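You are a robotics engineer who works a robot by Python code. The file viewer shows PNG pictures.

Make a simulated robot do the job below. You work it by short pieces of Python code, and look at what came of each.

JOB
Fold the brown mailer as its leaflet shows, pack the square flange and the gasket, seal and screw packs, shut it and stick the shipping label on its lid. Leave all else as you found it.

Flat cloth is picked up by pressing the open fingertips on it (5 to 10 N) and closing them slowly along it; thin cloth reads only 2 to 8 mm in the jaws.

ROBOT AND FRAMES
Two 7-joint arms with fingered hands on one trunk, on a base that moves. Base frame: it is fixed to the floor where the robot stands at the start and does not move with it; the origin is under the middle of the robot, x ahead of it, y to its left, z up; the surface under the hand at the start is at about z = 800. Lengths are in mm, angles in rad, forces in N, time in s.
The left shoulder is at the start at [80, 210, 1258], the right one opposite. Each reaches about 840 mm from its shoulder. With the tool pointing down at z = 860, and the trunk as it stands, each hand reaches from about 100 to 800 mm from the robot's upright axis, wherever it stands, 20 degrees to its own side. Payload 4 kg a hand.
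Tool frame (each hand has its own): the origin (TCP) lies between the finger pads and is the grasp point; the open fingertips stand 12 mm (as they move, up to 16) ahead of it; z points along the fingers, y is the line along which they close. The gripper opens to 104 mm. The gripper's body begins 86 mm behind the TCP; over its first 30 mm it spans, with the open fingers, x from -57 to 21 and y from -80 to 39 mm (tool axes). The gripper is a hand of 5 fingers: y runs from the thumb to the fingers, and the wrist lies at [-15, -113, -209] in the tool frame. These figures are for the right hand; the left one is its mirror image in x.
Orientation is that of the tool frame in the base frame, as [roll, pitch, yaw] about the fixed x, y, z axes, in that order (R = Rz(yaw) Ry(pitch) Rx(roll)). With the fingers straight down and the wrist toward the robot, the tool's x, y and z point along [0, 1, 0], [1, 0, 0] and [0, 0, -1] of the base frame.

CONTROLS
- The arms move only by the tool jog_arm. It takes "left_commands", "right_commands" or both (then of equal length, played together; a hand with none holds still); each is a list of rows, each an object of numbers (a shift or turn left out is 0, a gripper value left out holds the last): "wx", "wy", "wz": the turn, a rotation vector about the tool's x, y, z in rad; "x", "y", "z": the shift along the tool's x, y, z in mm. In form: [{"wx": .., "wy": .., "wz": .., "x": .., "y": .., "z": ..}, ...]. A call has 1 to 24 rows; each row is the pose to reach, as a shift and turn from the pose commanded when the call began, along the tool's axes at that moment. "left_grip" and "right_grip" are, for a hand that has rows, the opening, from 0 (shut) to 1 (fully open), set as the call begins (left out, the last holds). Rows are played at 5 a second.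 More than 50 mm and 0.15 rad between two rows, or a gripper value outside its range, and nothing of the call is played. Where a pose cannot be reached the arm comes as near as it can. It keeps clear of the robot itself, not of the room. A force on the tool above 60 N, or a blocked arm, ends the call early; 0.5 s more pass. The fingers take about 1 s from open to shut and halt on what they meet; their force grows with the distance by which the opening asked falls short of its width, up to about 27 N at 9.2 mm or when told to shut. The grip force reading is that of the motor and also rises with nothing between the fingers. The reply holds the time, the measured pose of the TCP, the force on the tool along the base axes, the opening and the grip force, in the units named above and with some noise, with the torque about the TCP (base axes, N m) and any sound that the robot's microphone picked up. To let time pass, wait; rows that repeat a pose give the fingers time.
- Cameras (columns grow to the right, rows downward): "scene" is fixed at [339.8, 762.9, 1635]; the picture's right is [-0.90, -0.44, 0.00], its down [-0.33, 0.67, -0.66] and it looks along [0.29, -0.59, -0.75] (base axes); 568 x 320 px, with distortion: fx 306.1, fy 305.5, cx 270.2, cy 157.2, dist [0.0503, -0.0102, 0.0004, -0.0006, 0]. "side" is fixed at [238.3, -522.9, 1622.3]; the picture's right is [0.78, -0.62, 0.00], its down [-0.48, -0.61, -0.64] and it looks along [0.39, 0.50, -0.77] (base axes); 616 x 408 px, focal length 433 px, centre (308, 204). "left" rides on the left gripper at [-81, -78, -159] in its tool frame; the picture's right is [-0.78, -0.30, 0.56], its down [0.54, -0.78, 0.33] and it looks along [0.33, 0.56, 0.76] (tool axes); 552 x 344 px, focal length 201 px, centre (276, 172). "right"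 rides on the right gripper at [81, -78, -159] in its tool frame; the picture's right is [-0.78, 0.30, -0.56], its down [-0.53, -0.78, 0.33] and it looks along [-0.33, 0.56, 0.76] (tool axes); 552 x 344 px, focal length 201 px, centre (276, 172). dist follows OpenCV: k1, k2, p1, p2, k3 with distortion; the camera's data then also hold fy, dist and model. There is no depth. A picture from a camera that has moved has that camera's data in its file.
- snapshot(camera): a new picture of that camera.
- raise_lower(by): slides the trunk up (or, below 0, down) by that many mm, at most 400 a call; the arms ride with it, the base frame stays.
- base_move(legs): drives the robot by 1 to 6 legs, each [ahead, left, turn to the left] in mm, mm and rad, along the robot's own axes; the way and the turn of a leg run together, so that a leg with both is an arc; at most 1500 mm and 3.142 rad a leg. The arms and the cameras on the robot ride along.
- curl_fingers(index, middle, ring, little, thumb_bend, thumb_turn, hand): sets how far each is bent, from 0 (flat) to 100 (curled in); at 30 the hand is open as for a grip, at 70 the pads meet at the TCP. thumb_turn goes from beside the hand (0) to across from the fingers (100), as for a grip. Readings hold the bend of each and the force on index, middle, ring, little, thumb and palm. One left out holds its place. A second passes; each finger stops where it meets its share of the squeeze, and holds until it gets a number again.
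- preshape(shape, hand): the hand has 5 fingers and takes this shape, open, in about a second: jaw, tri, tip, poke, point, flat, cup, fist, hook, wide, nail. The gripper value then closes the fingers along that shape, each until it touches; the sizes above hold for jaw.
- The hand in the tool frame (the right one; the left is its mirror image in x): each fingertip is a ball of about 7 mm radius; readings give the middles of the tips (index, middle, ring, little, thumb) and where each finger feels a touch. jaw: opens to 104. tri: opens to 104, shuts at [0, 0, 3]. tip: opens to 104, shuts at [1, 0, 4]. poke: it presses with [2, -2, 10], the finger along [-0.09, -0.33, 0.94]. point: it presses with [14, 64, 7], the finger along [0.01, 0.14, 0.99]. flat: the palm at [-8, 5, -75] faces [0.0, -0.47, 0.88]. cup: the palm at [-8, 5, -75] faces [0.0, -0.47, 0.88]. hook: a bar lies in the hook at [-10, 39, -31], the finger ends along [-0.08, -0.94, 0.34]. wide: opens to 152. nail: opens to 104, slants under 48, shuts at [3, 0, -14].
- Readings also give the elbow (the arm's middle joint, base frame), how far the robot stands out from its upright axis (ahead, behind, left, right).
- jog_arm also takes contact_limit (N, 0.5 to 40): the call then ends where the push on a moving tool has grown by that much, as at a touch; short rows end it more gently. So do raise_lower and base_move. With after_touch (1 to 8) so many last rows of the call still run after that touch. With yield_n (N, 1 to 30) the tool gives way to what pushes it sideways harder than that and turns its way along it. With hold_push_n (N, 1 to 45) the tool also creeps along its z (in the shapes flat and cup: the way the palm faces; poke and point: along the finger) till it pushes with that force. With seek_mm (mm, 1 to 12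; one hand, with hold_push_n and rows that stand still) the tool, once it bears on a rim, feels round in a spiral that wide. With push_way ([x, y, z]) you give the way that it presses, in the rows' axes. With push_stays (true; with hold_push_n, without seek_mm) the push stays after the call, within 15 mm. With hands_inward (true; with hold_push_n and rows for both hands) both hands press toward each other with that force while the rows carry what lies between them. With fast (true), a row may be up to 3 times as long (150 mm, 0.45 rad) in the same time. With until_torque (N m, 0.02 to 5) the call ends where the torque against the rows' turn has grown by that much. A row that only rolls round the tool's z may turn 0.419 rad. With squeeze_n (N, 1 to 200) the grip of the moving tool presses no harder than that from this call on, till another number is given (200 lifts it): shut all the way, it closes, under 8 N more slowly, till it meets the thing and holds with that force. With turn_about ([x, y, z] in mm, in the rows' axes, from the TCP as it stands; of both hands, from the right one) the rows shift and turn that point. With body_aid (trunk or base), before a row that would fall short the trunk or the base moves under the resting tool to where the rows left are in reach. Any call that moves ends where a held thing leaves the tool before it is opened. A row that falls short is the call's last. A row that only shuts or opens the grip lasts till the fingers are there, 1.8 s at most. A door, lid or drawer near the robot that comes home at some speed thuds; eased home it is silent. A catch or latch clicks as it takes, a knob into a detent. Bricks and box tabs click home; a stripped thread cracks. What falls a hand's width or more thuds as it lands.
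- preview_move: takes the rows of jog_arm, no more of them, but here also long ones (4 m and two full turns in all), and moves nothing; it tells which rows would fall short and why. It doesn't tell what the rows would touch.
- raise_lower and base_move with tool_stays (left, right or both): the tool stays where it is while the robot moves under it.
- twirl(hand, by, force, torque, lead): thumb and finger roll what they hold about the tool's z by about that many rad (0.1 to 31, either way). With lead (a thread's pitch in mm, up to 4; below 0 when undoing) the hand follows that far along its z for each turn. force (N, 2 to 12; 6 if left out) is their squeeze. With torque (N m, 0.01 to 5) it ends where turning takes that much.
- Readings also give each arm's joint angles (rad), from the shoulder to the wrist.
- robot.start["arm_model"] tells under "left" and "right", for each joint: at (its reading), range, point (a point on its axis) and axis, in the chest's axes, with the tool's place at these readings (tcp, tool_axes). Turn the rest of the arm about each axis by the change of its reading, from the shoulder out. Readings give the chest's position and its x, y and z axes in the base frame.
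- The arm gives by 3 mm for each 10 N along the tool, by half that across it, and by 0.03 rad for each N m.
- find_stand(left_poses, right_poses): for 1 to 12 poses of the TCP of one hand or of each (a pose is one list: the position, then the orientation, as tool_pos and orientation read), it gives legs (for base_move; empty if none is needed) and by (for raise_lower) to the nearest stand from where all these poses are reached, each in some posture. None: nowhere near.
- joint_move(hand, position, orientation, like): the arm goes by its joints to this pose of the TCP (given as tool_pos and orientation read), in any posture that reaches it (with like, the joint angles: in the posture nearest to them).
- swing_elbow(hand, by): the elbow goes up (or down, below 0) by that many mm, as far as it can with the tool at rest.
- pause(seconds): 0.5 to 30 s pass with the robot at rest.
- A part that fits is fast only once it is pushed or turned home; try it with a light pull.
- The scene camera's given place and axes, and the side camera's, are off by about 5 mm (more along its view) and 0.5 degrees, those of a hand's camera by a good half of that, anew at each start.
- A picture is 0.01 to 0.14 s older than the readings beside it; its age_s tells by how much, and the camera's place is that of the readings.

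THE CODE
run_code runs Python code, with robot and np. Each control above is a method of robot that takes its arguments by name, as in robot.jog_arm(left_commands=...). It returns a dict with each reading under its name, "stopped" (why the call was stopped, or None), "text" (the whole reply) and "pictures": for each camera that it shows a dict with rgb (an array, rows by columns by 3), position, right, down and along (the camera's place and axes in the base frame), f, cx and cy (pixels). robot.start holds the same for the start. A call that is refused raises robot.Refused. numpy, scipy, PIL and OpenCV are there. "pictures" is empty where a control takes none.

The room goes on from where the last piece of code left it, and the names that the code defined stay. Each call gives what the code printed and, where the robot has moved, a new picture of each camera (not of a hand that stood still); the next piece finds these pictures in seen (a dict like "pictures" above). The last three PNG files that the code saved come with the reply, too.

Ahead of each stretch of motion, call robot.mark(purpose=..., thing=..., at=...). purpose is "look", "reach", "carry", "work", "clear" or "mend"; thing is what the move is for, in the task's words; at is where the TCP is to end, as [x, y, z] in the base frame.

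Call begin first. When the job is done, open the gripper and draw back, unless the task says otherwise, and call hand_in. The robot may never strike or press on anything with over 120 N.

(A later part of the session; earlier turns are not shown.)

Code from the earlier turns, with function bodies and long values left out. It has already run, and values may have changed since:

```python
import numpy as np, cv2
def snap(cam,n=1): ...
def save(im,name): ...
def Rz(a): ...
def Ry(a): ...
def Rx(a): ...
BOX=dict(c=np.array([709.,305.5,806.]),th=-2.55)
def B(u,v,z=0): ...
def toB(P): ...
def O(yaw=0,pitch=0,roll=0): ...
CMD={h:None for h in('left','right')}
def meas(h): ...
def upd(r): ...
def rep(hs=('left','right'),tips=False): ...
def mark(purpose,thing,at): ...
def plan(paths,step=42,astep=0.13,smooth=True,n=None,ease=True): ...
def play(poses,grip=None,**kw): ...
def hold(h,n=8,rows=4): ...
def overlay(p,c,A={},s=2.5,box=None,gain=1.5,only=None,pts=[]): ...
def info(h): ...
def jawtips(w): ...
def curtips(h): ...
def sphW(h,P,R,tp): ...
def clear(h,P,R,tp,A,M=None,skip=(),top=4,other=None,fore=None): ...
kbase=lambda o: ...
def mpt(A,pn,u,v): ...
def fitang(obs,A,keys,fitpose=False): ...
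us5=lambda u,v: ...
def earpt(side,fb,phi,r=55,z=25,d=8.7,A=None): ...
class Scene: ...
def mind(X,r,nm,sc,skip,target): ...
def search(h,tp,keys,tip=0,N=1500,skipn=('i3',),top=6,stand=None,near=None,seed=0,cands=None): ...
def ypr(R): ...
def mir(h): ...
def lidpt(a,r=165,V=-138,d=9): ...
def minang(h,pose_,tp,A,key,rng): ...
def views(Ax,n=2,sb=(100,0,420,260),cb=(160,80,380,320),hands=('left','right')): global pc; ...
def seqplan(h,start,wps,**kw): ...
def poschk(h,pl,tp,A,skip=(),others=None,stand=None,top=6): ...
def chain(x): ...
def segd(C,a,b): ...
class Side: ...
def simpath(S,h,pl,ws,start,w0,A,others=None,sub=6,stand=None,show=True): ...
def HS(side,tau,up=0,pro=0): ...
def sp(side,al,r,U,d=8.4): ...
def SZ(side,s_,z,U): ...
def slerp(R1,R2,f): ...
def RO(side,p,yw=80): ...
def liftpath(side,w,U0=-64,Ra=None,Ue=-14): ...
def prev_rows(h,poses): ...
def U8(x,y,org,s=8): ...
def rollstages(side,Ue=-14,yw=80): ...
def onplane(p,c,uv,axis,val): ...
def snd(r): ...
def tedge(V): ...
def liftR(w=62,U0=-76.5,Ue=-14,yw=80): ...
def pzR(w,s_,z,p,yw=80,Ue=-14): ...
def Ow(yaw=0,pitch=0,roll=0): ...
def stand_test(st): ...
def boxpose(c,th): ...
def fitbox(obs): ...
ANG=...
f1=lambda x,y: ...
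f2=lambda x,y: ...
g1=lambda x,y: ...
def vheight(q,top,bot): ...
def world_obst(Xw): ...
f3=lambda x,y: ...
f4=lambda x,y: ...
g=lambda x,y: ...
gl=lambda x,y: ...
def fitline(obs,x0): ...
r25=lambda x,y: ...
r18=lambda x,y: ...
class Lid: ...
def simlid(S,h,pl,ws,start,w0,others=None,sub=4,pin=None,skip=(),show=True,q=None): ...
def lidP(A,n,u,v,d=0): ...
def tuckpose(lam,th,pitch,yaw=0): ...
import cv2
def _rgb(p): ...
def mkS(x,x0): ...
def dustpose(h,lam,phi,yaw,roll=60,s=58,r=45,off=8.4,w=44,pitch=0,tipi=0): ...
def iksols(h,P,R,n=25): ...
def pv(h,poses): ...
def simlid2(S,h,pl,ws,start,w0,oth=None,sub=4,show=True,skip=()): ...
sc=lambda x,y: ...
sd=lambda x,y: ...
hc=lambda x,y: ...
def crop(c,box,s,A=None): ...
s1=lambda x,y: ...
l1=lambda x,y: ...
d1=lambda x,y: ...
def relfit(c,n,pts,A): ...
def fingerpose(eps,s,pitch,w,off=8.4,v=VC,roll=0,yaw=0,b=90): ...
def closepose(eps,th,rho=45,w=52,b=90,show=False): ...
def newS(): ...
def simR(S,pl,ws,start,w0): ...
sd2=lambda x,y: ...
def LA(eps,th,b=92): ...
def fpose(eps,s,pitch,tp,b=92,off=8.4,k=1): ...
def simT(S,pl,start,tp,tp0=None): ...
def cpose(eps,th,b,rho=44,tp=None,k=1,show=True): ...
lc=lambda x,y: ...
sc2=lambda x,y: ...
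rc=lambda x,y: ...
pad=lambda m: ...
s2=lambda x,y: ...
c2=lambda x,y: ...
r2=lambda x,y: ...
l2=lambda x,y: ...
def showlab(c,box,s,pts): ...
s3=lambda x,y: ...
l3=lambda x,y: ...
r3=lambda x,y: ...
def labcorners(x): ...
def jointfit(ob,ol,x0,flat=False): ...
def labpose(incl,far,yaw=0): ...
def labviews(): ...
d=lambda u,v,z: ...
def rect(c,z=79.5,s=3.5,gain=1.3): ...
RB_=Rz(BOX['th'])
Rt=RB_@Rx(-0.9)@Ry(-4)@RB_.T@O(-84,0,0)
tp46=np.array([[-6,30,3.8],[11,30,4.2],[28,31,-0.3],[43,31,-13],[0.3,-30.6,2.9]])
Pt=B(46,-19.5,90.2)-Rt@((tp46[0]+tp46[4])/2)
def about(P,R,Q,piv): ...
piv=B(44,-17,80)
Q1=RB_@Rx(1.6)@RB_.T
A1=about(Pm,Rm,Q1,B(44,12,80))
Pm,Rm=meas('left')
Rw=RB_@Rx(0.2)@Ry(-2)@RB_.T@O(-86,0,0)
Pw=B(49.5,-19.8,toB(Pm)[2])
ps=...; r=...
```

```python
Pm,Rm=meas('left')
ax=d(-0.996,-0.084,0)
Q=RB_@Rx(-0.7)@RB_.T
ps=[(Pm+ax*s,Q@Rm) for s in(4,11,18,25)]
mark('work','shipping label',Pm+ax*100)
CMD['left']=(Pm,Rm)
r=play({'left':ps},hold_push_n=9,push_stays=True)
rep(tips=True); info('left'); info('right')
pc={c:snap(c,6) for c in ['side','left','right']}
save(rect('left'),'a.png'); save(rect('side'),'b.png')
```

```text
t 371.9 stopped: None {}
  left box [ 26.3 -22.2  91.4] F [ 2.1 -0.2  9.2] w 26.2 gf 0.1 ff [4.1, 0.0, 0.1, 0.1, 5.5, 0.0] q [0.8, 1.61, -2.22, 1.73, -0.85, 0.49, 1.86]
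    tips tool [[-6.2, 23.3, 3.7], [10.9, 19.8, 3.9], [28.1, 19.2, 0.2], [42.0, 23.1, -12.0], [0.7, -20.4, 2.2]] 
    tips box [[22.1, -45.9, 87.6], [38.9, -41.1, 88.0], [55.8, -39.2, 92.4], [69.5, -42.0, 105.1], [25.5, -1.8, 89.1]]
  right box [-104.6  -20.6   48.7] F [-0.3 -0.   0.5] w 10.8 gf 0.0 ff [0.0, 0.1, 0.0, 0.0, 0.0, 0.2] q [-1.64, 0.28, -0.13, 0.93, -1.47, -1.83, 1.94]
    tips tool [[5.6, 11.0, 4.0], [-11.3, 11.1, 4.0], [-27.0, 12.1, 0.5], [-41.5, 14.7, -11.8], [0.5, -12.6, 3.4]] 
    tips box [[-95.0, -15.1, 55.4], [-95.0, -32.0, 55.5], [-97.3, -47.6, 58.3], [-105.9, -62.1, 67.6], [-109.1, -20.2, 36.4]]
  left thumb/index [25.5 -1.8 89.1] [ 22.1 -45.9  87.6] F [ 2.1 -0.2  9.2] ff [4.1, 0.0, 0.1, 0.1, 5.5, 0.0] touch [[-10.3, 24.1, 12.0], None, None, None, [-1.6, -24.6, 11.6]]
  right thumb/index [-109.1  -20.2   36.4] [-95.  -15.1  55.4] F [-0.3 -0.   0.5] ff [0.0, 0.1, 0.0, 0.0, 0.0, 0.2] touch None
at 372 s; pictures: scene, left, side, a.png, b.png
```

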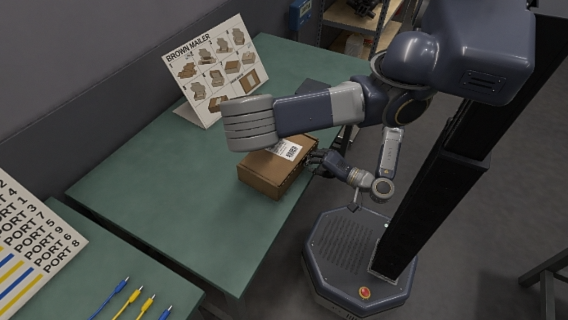

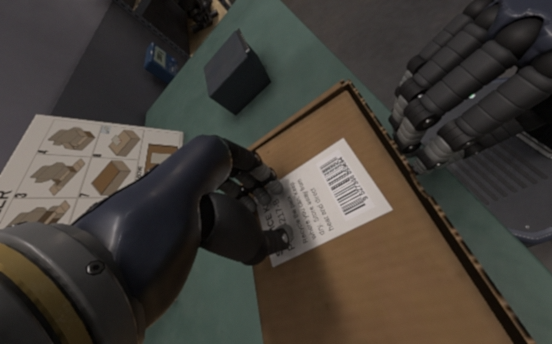

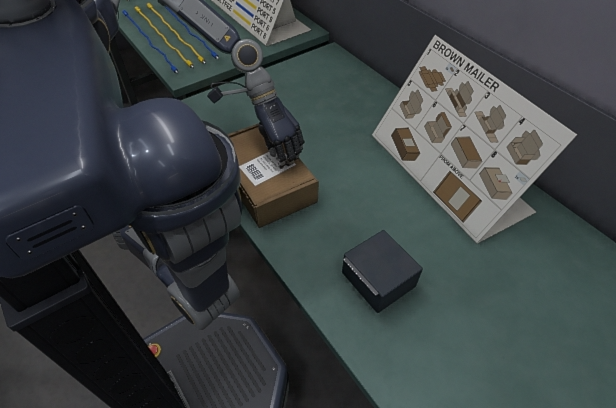

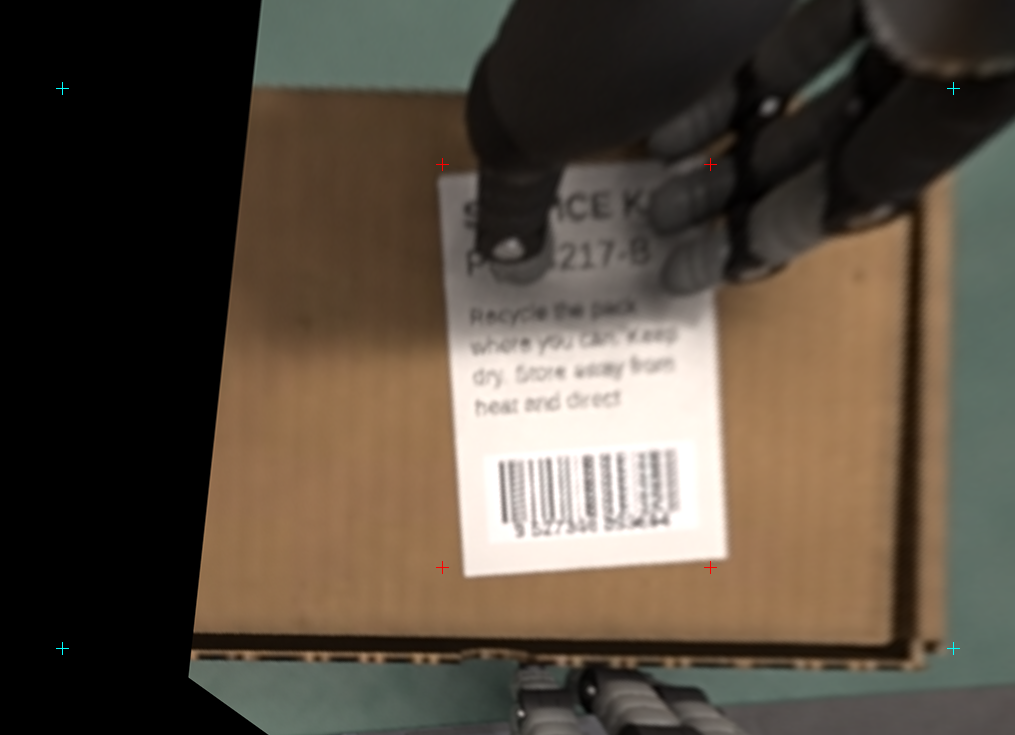

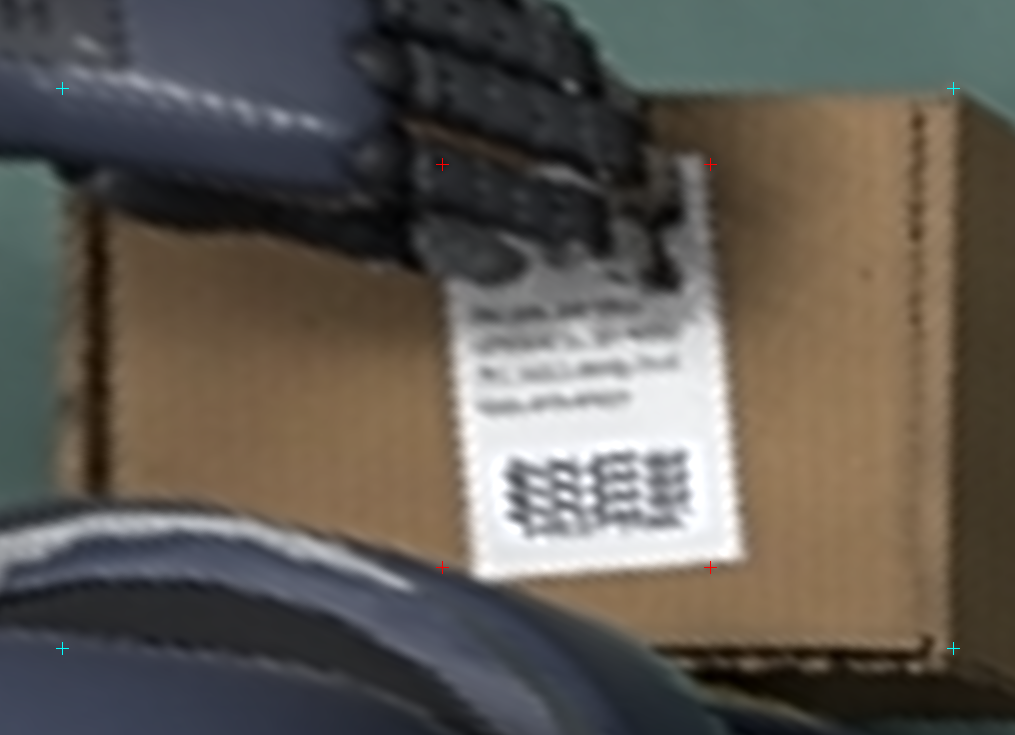

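```python
Pm,Rm=meas('left')
ps=[(Pm+ax*s,Rm) for s in(6,15,24,33,42,51,60,67,68)]
CMD['left']=(Pm,Rm)
t_=pv('left',ps); print(t_)
oth=sphW('right',*meas('right'),curtips('right'))
cl=clear('left',*ps[-1],curtips('left'),ANG,top=8,other=oth); print(cl)
if t_.startswith('every'):
    mark('work','shipping label',ps[-1][0])
    r=play({'left':ps},hold_push_n=9,push_stays=True)
    rep(tips=True); info('left'); info('right')
    pc={c:snap(c,6) for c in ['side','left','right']}
    save(rect('left'),'a.png'); save(rect('side'),'b.png')
```

```text
every row is in reach
[(1, 'lid', 'i3'), (23, 'tuck', 'i3'), (32, 'f', 'i3'), (46, 'other', 'i3'), (51, 'dR', 'i2'), (55, 'iR', 'i2'), (55, 'pR', 'i2'), (60, 'efR', 'i2')]
t 374.2 stopped: None {}
  left box [-41.4 -26.   87.6] F [ 2.8 -0.2  9.7] w 28.5 gf 0.1 ff [5.8, 0.0, 0.1, 0.0, 3.5, 0.0] q [0.83, 1.68, -2.38, 1.96, -0.91, 0.26, 1.92]
    tips tool [[-5.9, 20.3, 3.9], [10.9, 19.8, 3.9], [28.1, 19.2, 0.2], [42.0, 23.1, -12.0], [0.6, -20.6, 2.7]] 
    tips box [[-45.6, -46.7, 83.5], [-28.9, -44.9, 84.1], [-11.9, -43.0, 88.4], [1.8, -45.9, 101.1], [-42.2, -5.4, 84.9]]
  right box [-104.7  -20.6   48.7] F [-0.4  0.3  0.4] w 10.8 gf 0.2 ff [0.1, 0.2, 0.1, 0.0, 0.0, 0.1] q [-1.64, 0.28, -0.13, 0.93, -1.47, -1.83, 1.94]
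    tips tool [[5.6, 11.0, 4.0], [-11.3, 11.1, 4.0], [-27.0, 12.1, 0.5], [-41.5, 14.7, -11.8], [0.5, -12.6, 3.4]] 
    tips box [[-95.0, -15.0, 55.4], [-95.0, -31.9, 55.5], [-97.3, -47.5, 58.3], [-105.9, -62.0, 67.6], [-109.1, -20.1, 36.4]]
  left thumb/index [-42.2  -5.4  84.9] [-45.6 -46.7  83.5] F [ 2.8 -0.2  9.7] ff [5.8, 0.0, 0.1, 0.0, 3.5, 0.0] touch [[-9.9, 21.2, 12.6], None, None, None, [-2.5, -24.4, 11.4]]
  right thumb/index [-109.1  -20.1   36.4] [-95.  -15.   55.4] F [-0.4  0.3  0.4] ff [0.1, 0.2, 0.1, 0.0, 0.0, 0.1] touch None
at 374 s; pictures: scene, left, side, a.png, b.png
```

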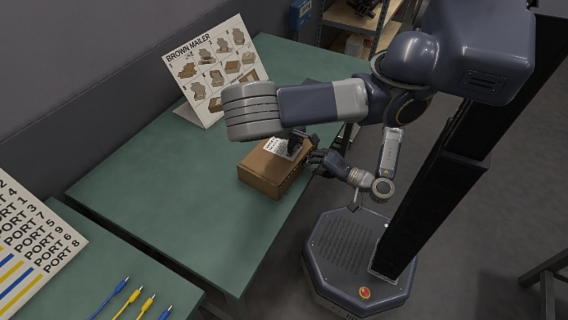

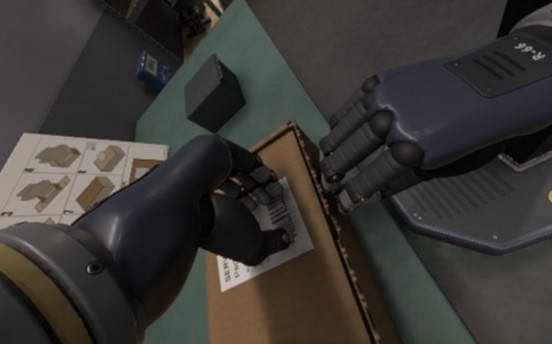

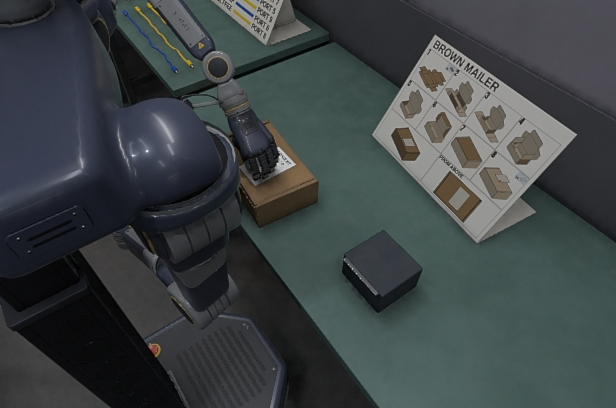

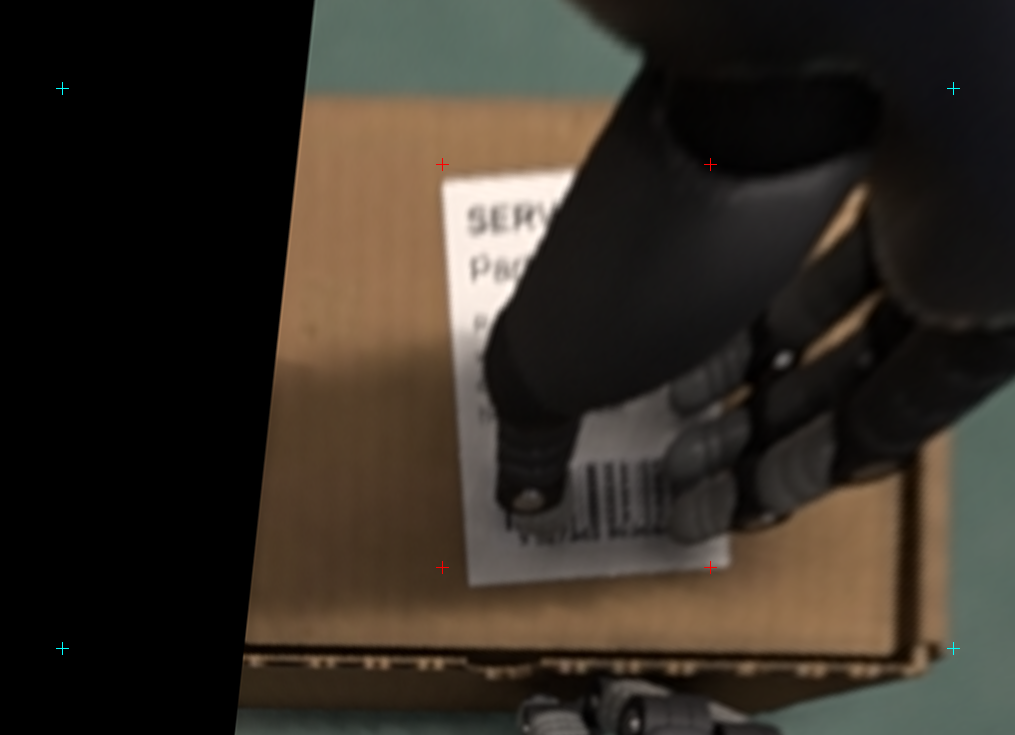

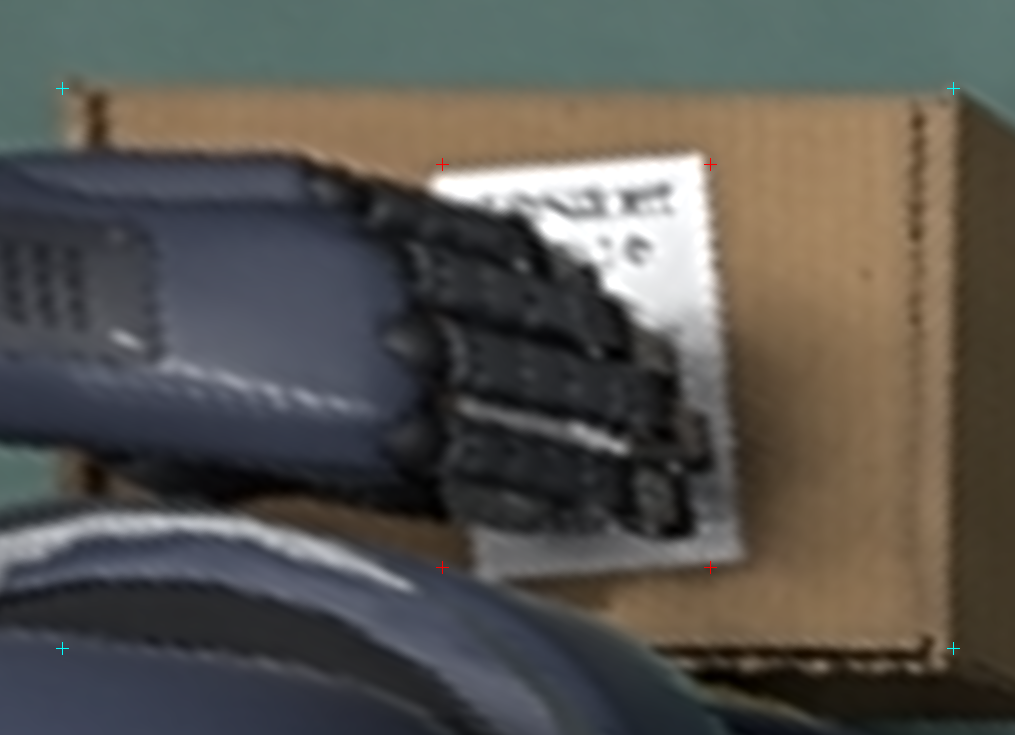

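```python
CMD['left']=meas('left'); CMD['right']=meas('right')
Pm,Rm=CMD['left']; Pr,Rr=CMD['right']
L1=[(Pm+d(0,0,8),Rm),(Pm+d(2,4,24),Rm),(Pm+d(8,20,46),Rm)]
R1=[(Pr+d(-6,0,2),Rr),(Pr+d(-18,-5,14),Rr),(Pr+d(-30,-16,36),Rr)]
wl=[(B(-15,70,175),O(-78,0,-3)),(B(0,170,200),O(-66,0,-6))]
wr=[(B(-150,-80,125),O(4,53,0)),(B(-160,-150,160),O(8,50,0))]
CMD['left']=L1[-1]; CMD['right']=R1[-1]
pl2=plan({'left':wl,'right':wr})
CMD['left']=(Pm,Rm); CMD['right']=(Pr,Rr)
print(len(pl2['left']),pv('left',L1+pl2['left']),'|',pv('right',R1+pl2['right']))
for i,(a,b) in enumerate(zip(L1+pl2['left'],R1+pl2['right'])):
    w=12 if i<3 else min(92,12+20*(i-2))
    print(np.round(toB(a[0])),clear('left',*a,jawtips(max(w,28)),ANG,top=1),np.round(toB(b[0])),clear('right',*b,jawtips(w),ANG,top=2))
```

```text
6 every row is in reach | right hand would fall short: row 7, 8, 9 (row 7: the arm would meet the robot's body; short by 25.0 mm and 0.035 rad; no clear posture reaches the last pose from here; it does with the base 0.0 mm ahead and 100.0 to the left; it d
[-41. -26.  96.] [(5, 'lid', 'i3')] [-111.  -21.   51.] [(8, 'f', 'm3'), (16, 'tuck', 'm3')]
[-39. -22. 112.] [(21, 'lid', 'i3')] [-123.  -26.   63.] [(19, 'f', 'm3'), (28, 'tuck', 'm3')]
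[-33.  -6. 134.] [(43, 'lid', 'i3')] [-135.  -37.   85.] [(33, 'f', 'm3'), (42, 'lid', 'm3')]
[-29.  10. 144.] [(54, 'lid', 'i3')] [-139.  -46.   95.] [(42, 'f', 'm3'), (49, 'lid', 'm3')]
[-20.  44. 164.] [(73, 'lid', 'm3')] [-146.  -66.  114.] [(63, 'f', 'm3'), (69, 'lid', 'm3')]
[-13.  80. 178.] [(88, 'lid', 'm3')] [-152.  -89.  131.] [(84, 'f', 't3'), (88, 'lid', 'm3')]
[ -7. 118. 190.] [(99, 'lid', 'm3')] [-156. -114.  145.] [(96, 'f', 't3'), (97, 'efR', 't3')]
[ -2. 156. 198.] [(107, 'dL', 'm3')] [-159. -140.  157.] [(105, 'f', 't3'), (106, 'efR', 't3')]
[ -0. 170. 200.] [(108, 'iL', 'm3')] [-160. -150.  160.] [(109, 'f', 't3'), (110, 'efR', 't3')]
at 374 s; pictures: scene, side
```

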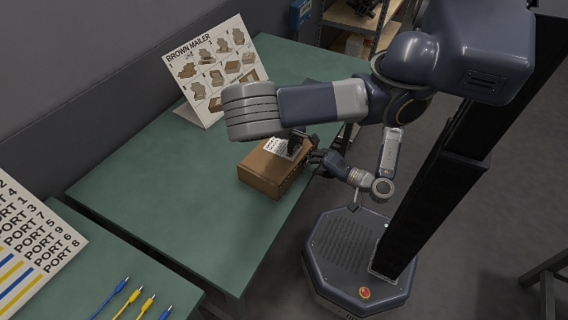

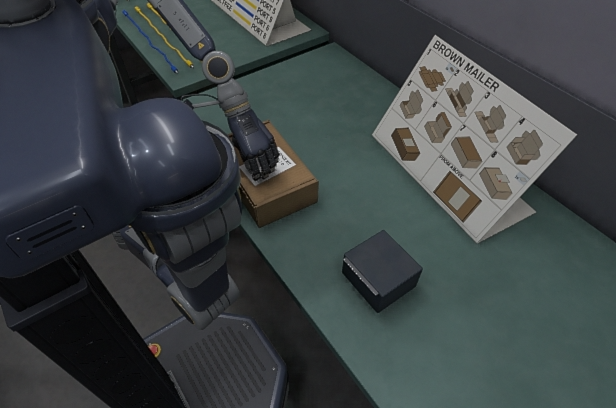

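```python
best=None
for wr in ([(B(-132,-85,130),O(12,55,0)),(B(-110,-190,190),O(32,55,0))],
           [(B(-132,-80,130),O(12,58,0)),(B(-120,-170,190),O(30,62,0))],
           [(B(-125,-70,135),O(8,55,0)),(B(-80,-160,215),O(22,55,0))],
           [(B(-125,-70,135),O(10,58,0)),(B(-70,-190,205),O(25,60,0))]):
    CMD['left']=L1[-1]; CMD['right']=R1[-1]
    p2=plan({'left':wl,'right':wr})
    CMD['left']=(Pm,Rm); CMD['right']=(Pr,Rr)
    t_=pv('right',R1+p2['right']); print(len(p2['right']),t_)
    print('   ',[clear('right',*b,jawtips(min(92,32+20*i)),ANG,top=1)[0] for i,b in enumerate(p2['right'])])
    if best is None and t_.startswith('every'): best=p2
```

```text
6 every row is in reach
    [(41, 'f', 'm3'), (58, 'f', 't3'), (64, 'f', 't3'), (74, 'f', 't3'), (98, 'f', 't3'), (108, 'f', 't3')]
6 every row is in reach
    [(40, 'f', 'm3'), (56, 'f', 't3'), (61, 'f', 't3'), (67, 'f', 't3'), (85, 'f', 't3'), (93, 'f', 't3')]
6 every row is in reach
    [(42, 'f', 'm3'), (54, 'f', 't3'), (61, 'f', 't3'), (69, 'f', 't3'), (88, 'f', 't3'), (96, 'sR', 't3')]
7 every row is in reach
    [(42, 'f', 'm3'), (52, 'f', 't3'), (55, 'f', 't3'), (58, 'f', 't3'), (71, 'f', 't3'), (92, 'sR', 't3'), (100, 'sR', 't3')]
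at 374 s; pictures: scene, side
```

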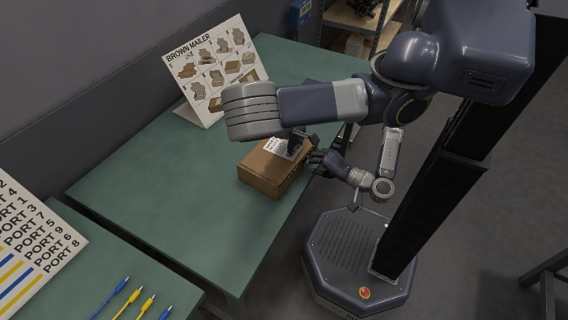

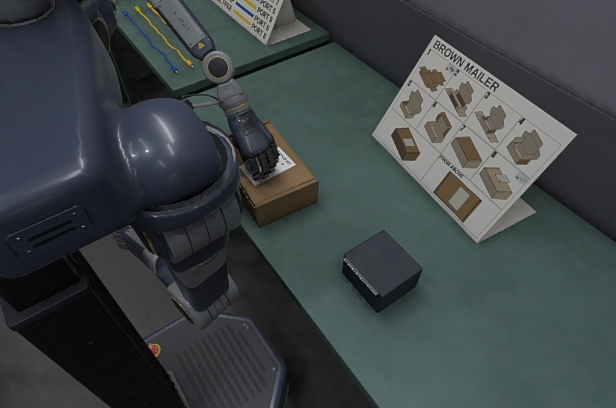

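```python
mark('clear','brown mailer',best['left'][-1][0])
CMD['left']=(Pm,Rm); CMD['right']=(Pr,Rr)
r=play({'left':L1,'right':R1})
if not r.get('stopped'):
    r=play(best,grip={'left':0.9,'right':0.9})
print([l for l in r['text'].split('\n') if 'press' in l or 'sound' in l or 'heard' in l or 'stopped' in l])
rep()
pc={c:snap(c,8) for c in ['scene','side','left','right']}
save(rect('left'),'a.png'); save(rect('side'),'b.png')
big=lambda c,s,g=1.3: np.clip(cv2.resize(pc[c]['rgb'],None,fx=s,fy=s,interpolation=cv2.INTER_CUBIC)*g,0,255).astype(np.uint8)
save(np.vstack([big('left',2),big('right',2,1.8)]),'d.png')
```

```text
[]
t 378.3 stopped: None {}
  left box [  0.5 168.8 199.3] F [-0.3  0.2 -0.4] w 91.8 gf 0.2 ff [0.1, 0.0, 0.0, 0.0, 0.0, 0.0] q [1.38, 1.79, -1.97, 1.66, -0.64, 1.02, 1.77]
  right box [-109.5 -189.1  189.6] F [0.8 0.6 0.6] w 92.7 gf 0.2 ff [0.0, 0.1, 0.1, 0.1, 0.1, 0.0] q [-1.54, -0.87, -0.19, 2.15, -1.86, -1.26, 1.88]
at 378 s; pictures: scene, right, left, side, a.png, b.png, d.png
```

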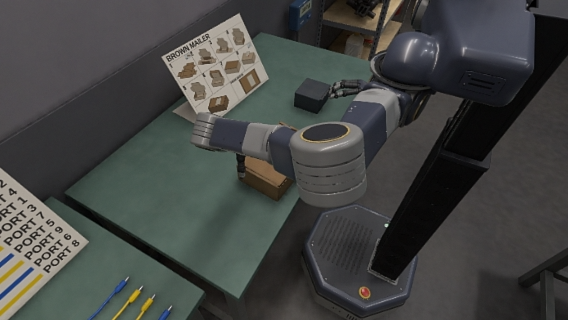

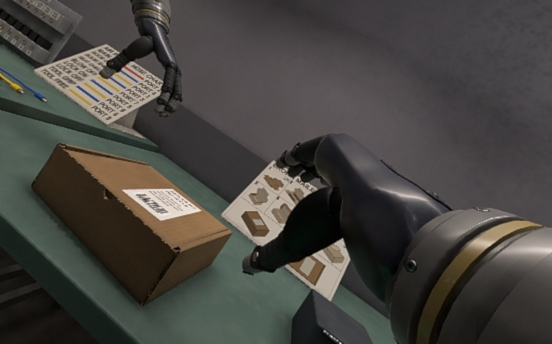

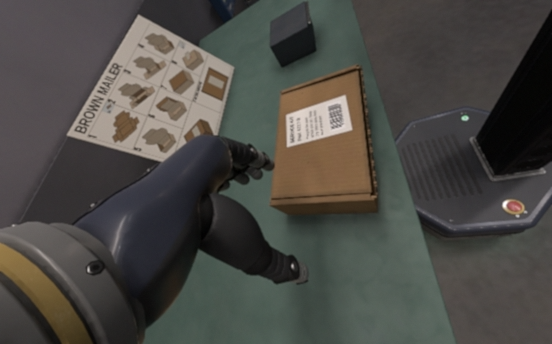

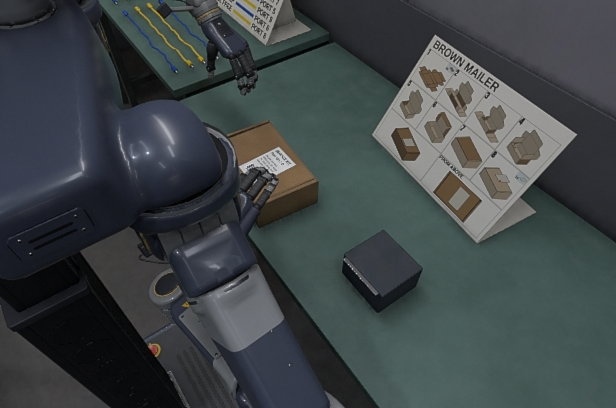

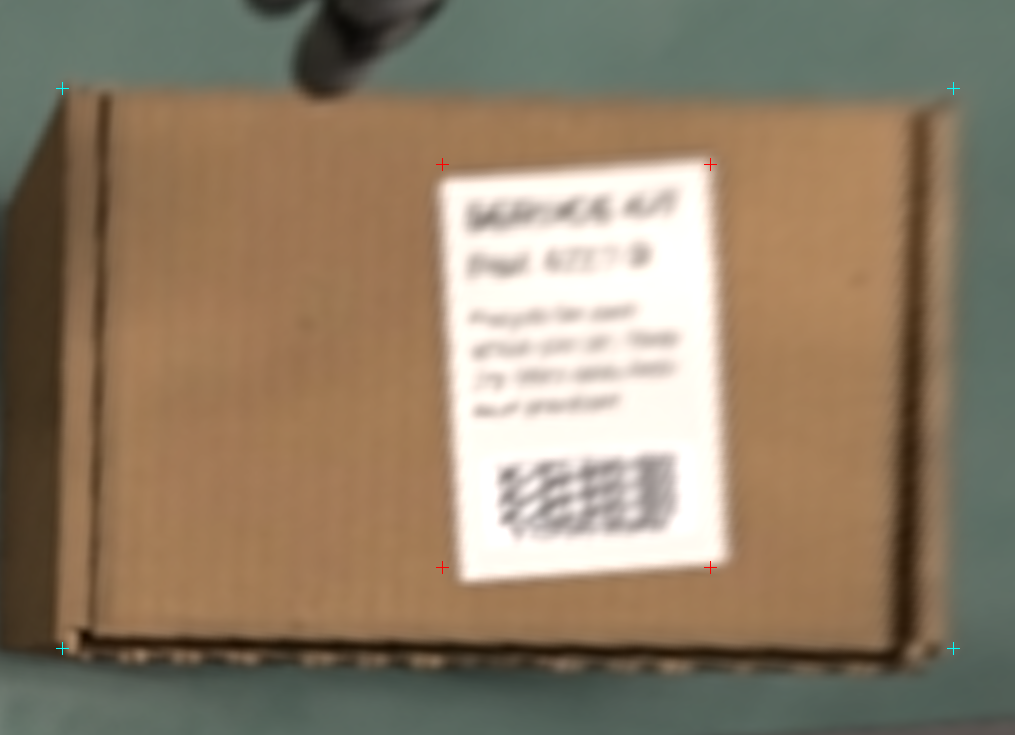

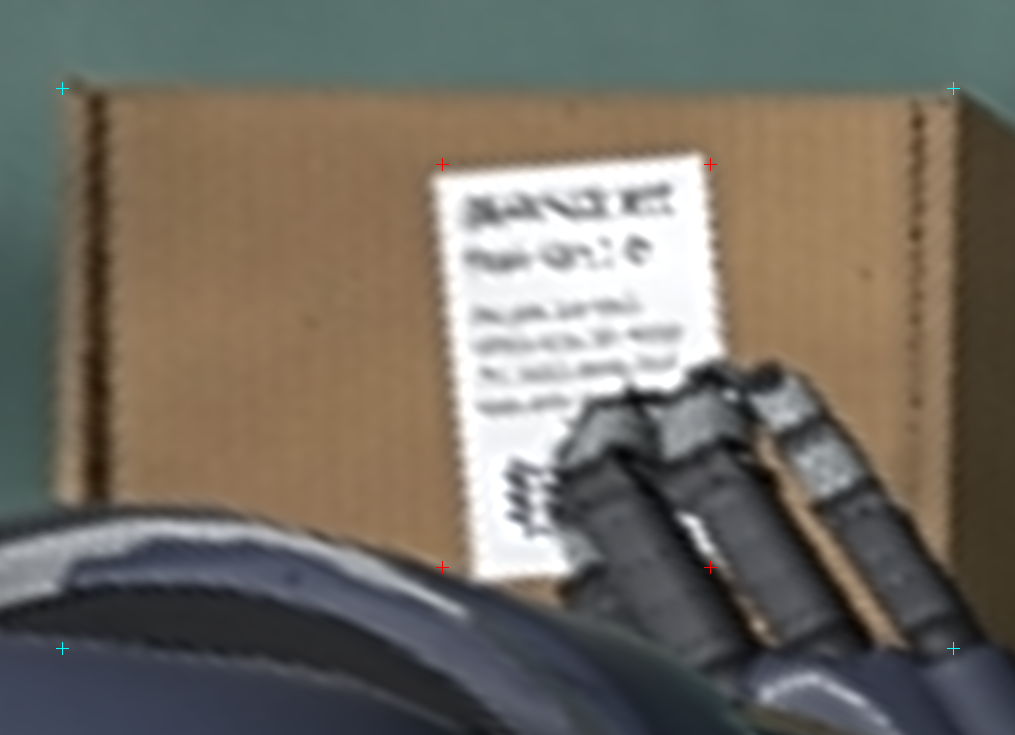

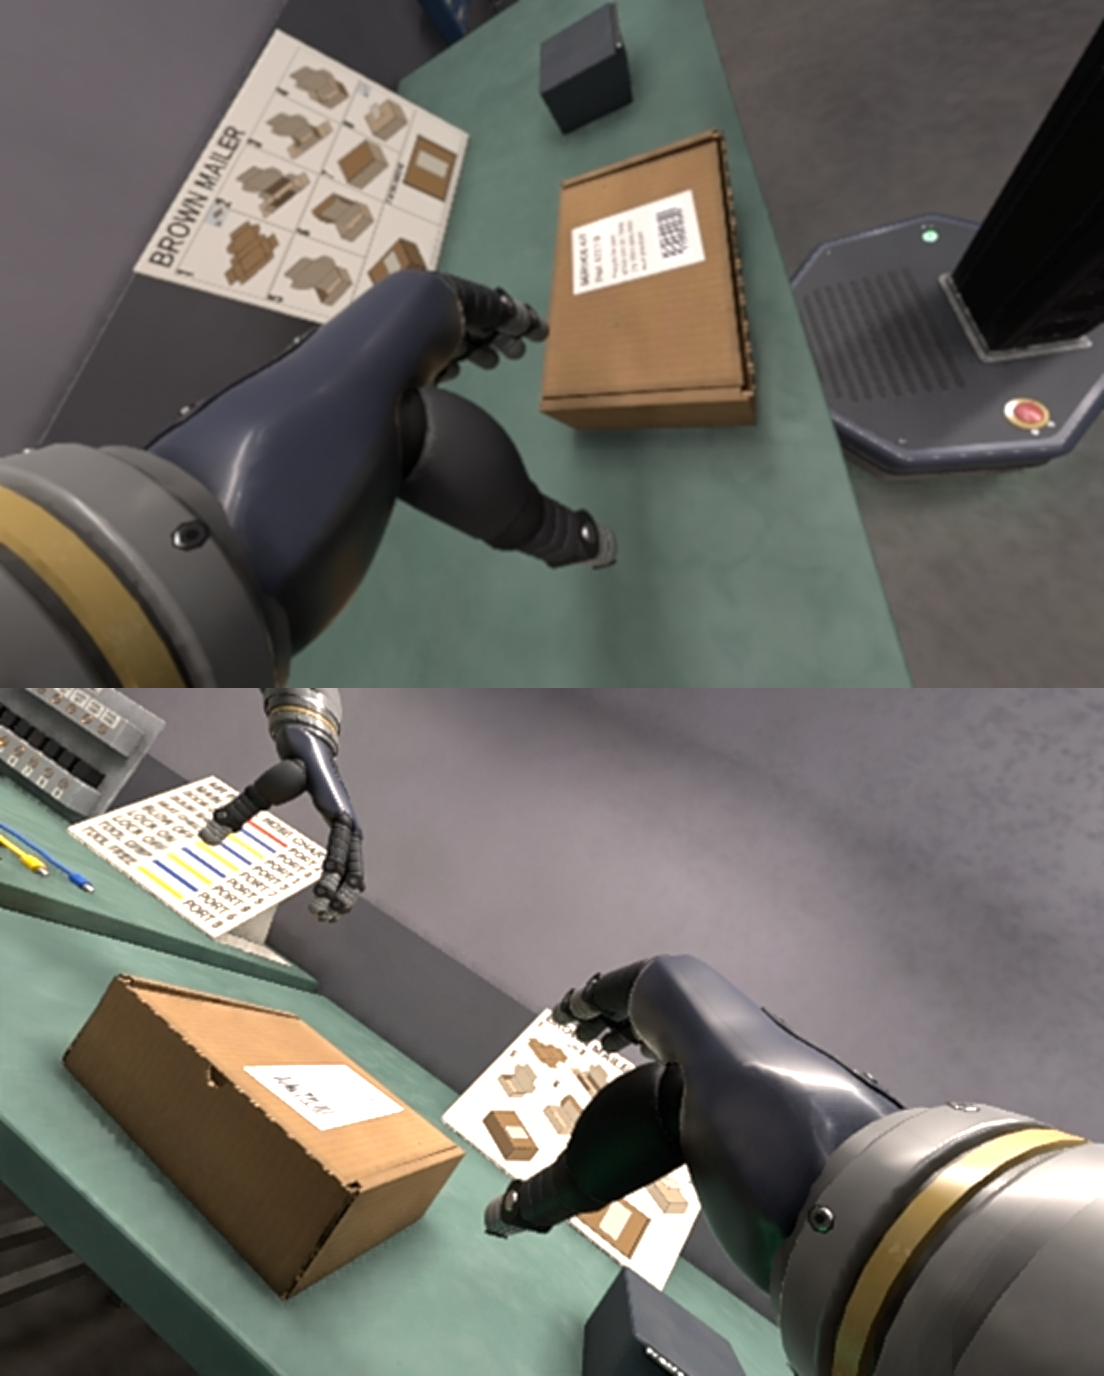

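```python
before=pc['right']['rgb'].copy()
r=upd(robot.pause(seconds=3)); rep()
pc={c:snap(c,10) for c in ['scene','side','left','right']}
print('change in box region',np.abs(pc['right']['rgb']-before)[130:310,20:240].mean())
a=overlay(pc['right'],'right',ANG,s=5,box=(15,125,250,320),gain=2.0,only=['lid','f','sR','b'])
b=np.clip(cv2.resize(pc['right']['rgb'][125:320,15:250],None,fx=5,fy=5,interpolation=cv2.INTER_CUBIC)*2.0,0,255).astype(np.uint8)
save(np.vstack([a,b]),'a.png')
s0=robot.start['pictures']
up=lambda im,s,g=1.3: np.clip(cv2.resize(np.asarray(im,np.float32),None,fx=s,fy=s,interpolation=cv2.INTER_CUBIC)*g,0,255).astype(np.uint8)
save(np.vstack([up(s0['side']['rgb'],1.8),up(pc['side']['rgb'],1.8)]),'b.png')
save(np.vstack([up(s0['scene']['rgb'],2),up(pc['scene']['rgb'],2)]),'d.png')
```

```text
t 381.3 stopped: None {}
  left box [  0.7 168.8 199.3] F [-0.6  0.4 -0.5] w 91.8 gf 0.0 ff [0.1, 0.0, 0.0, 0.0, 0.0, 0.1] q [1.38, 1.79, -1.97, 1.66, -0.64, 1.02, 1.77]
  right box [-109.2 -189.4  189.5] F [0.9 0.3 0.6] w 92.7 gf 0.0 ff [0.0, 0.0, 0.0, 0.0, 0.1, 0.1] q [-1.54, -0.87, -0.19, 2.15, -1.86, -1.26, 1.88]
change in box region 2.8012285
at 381 s; pictures: scene, side, a.png, b.png, d.png
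```

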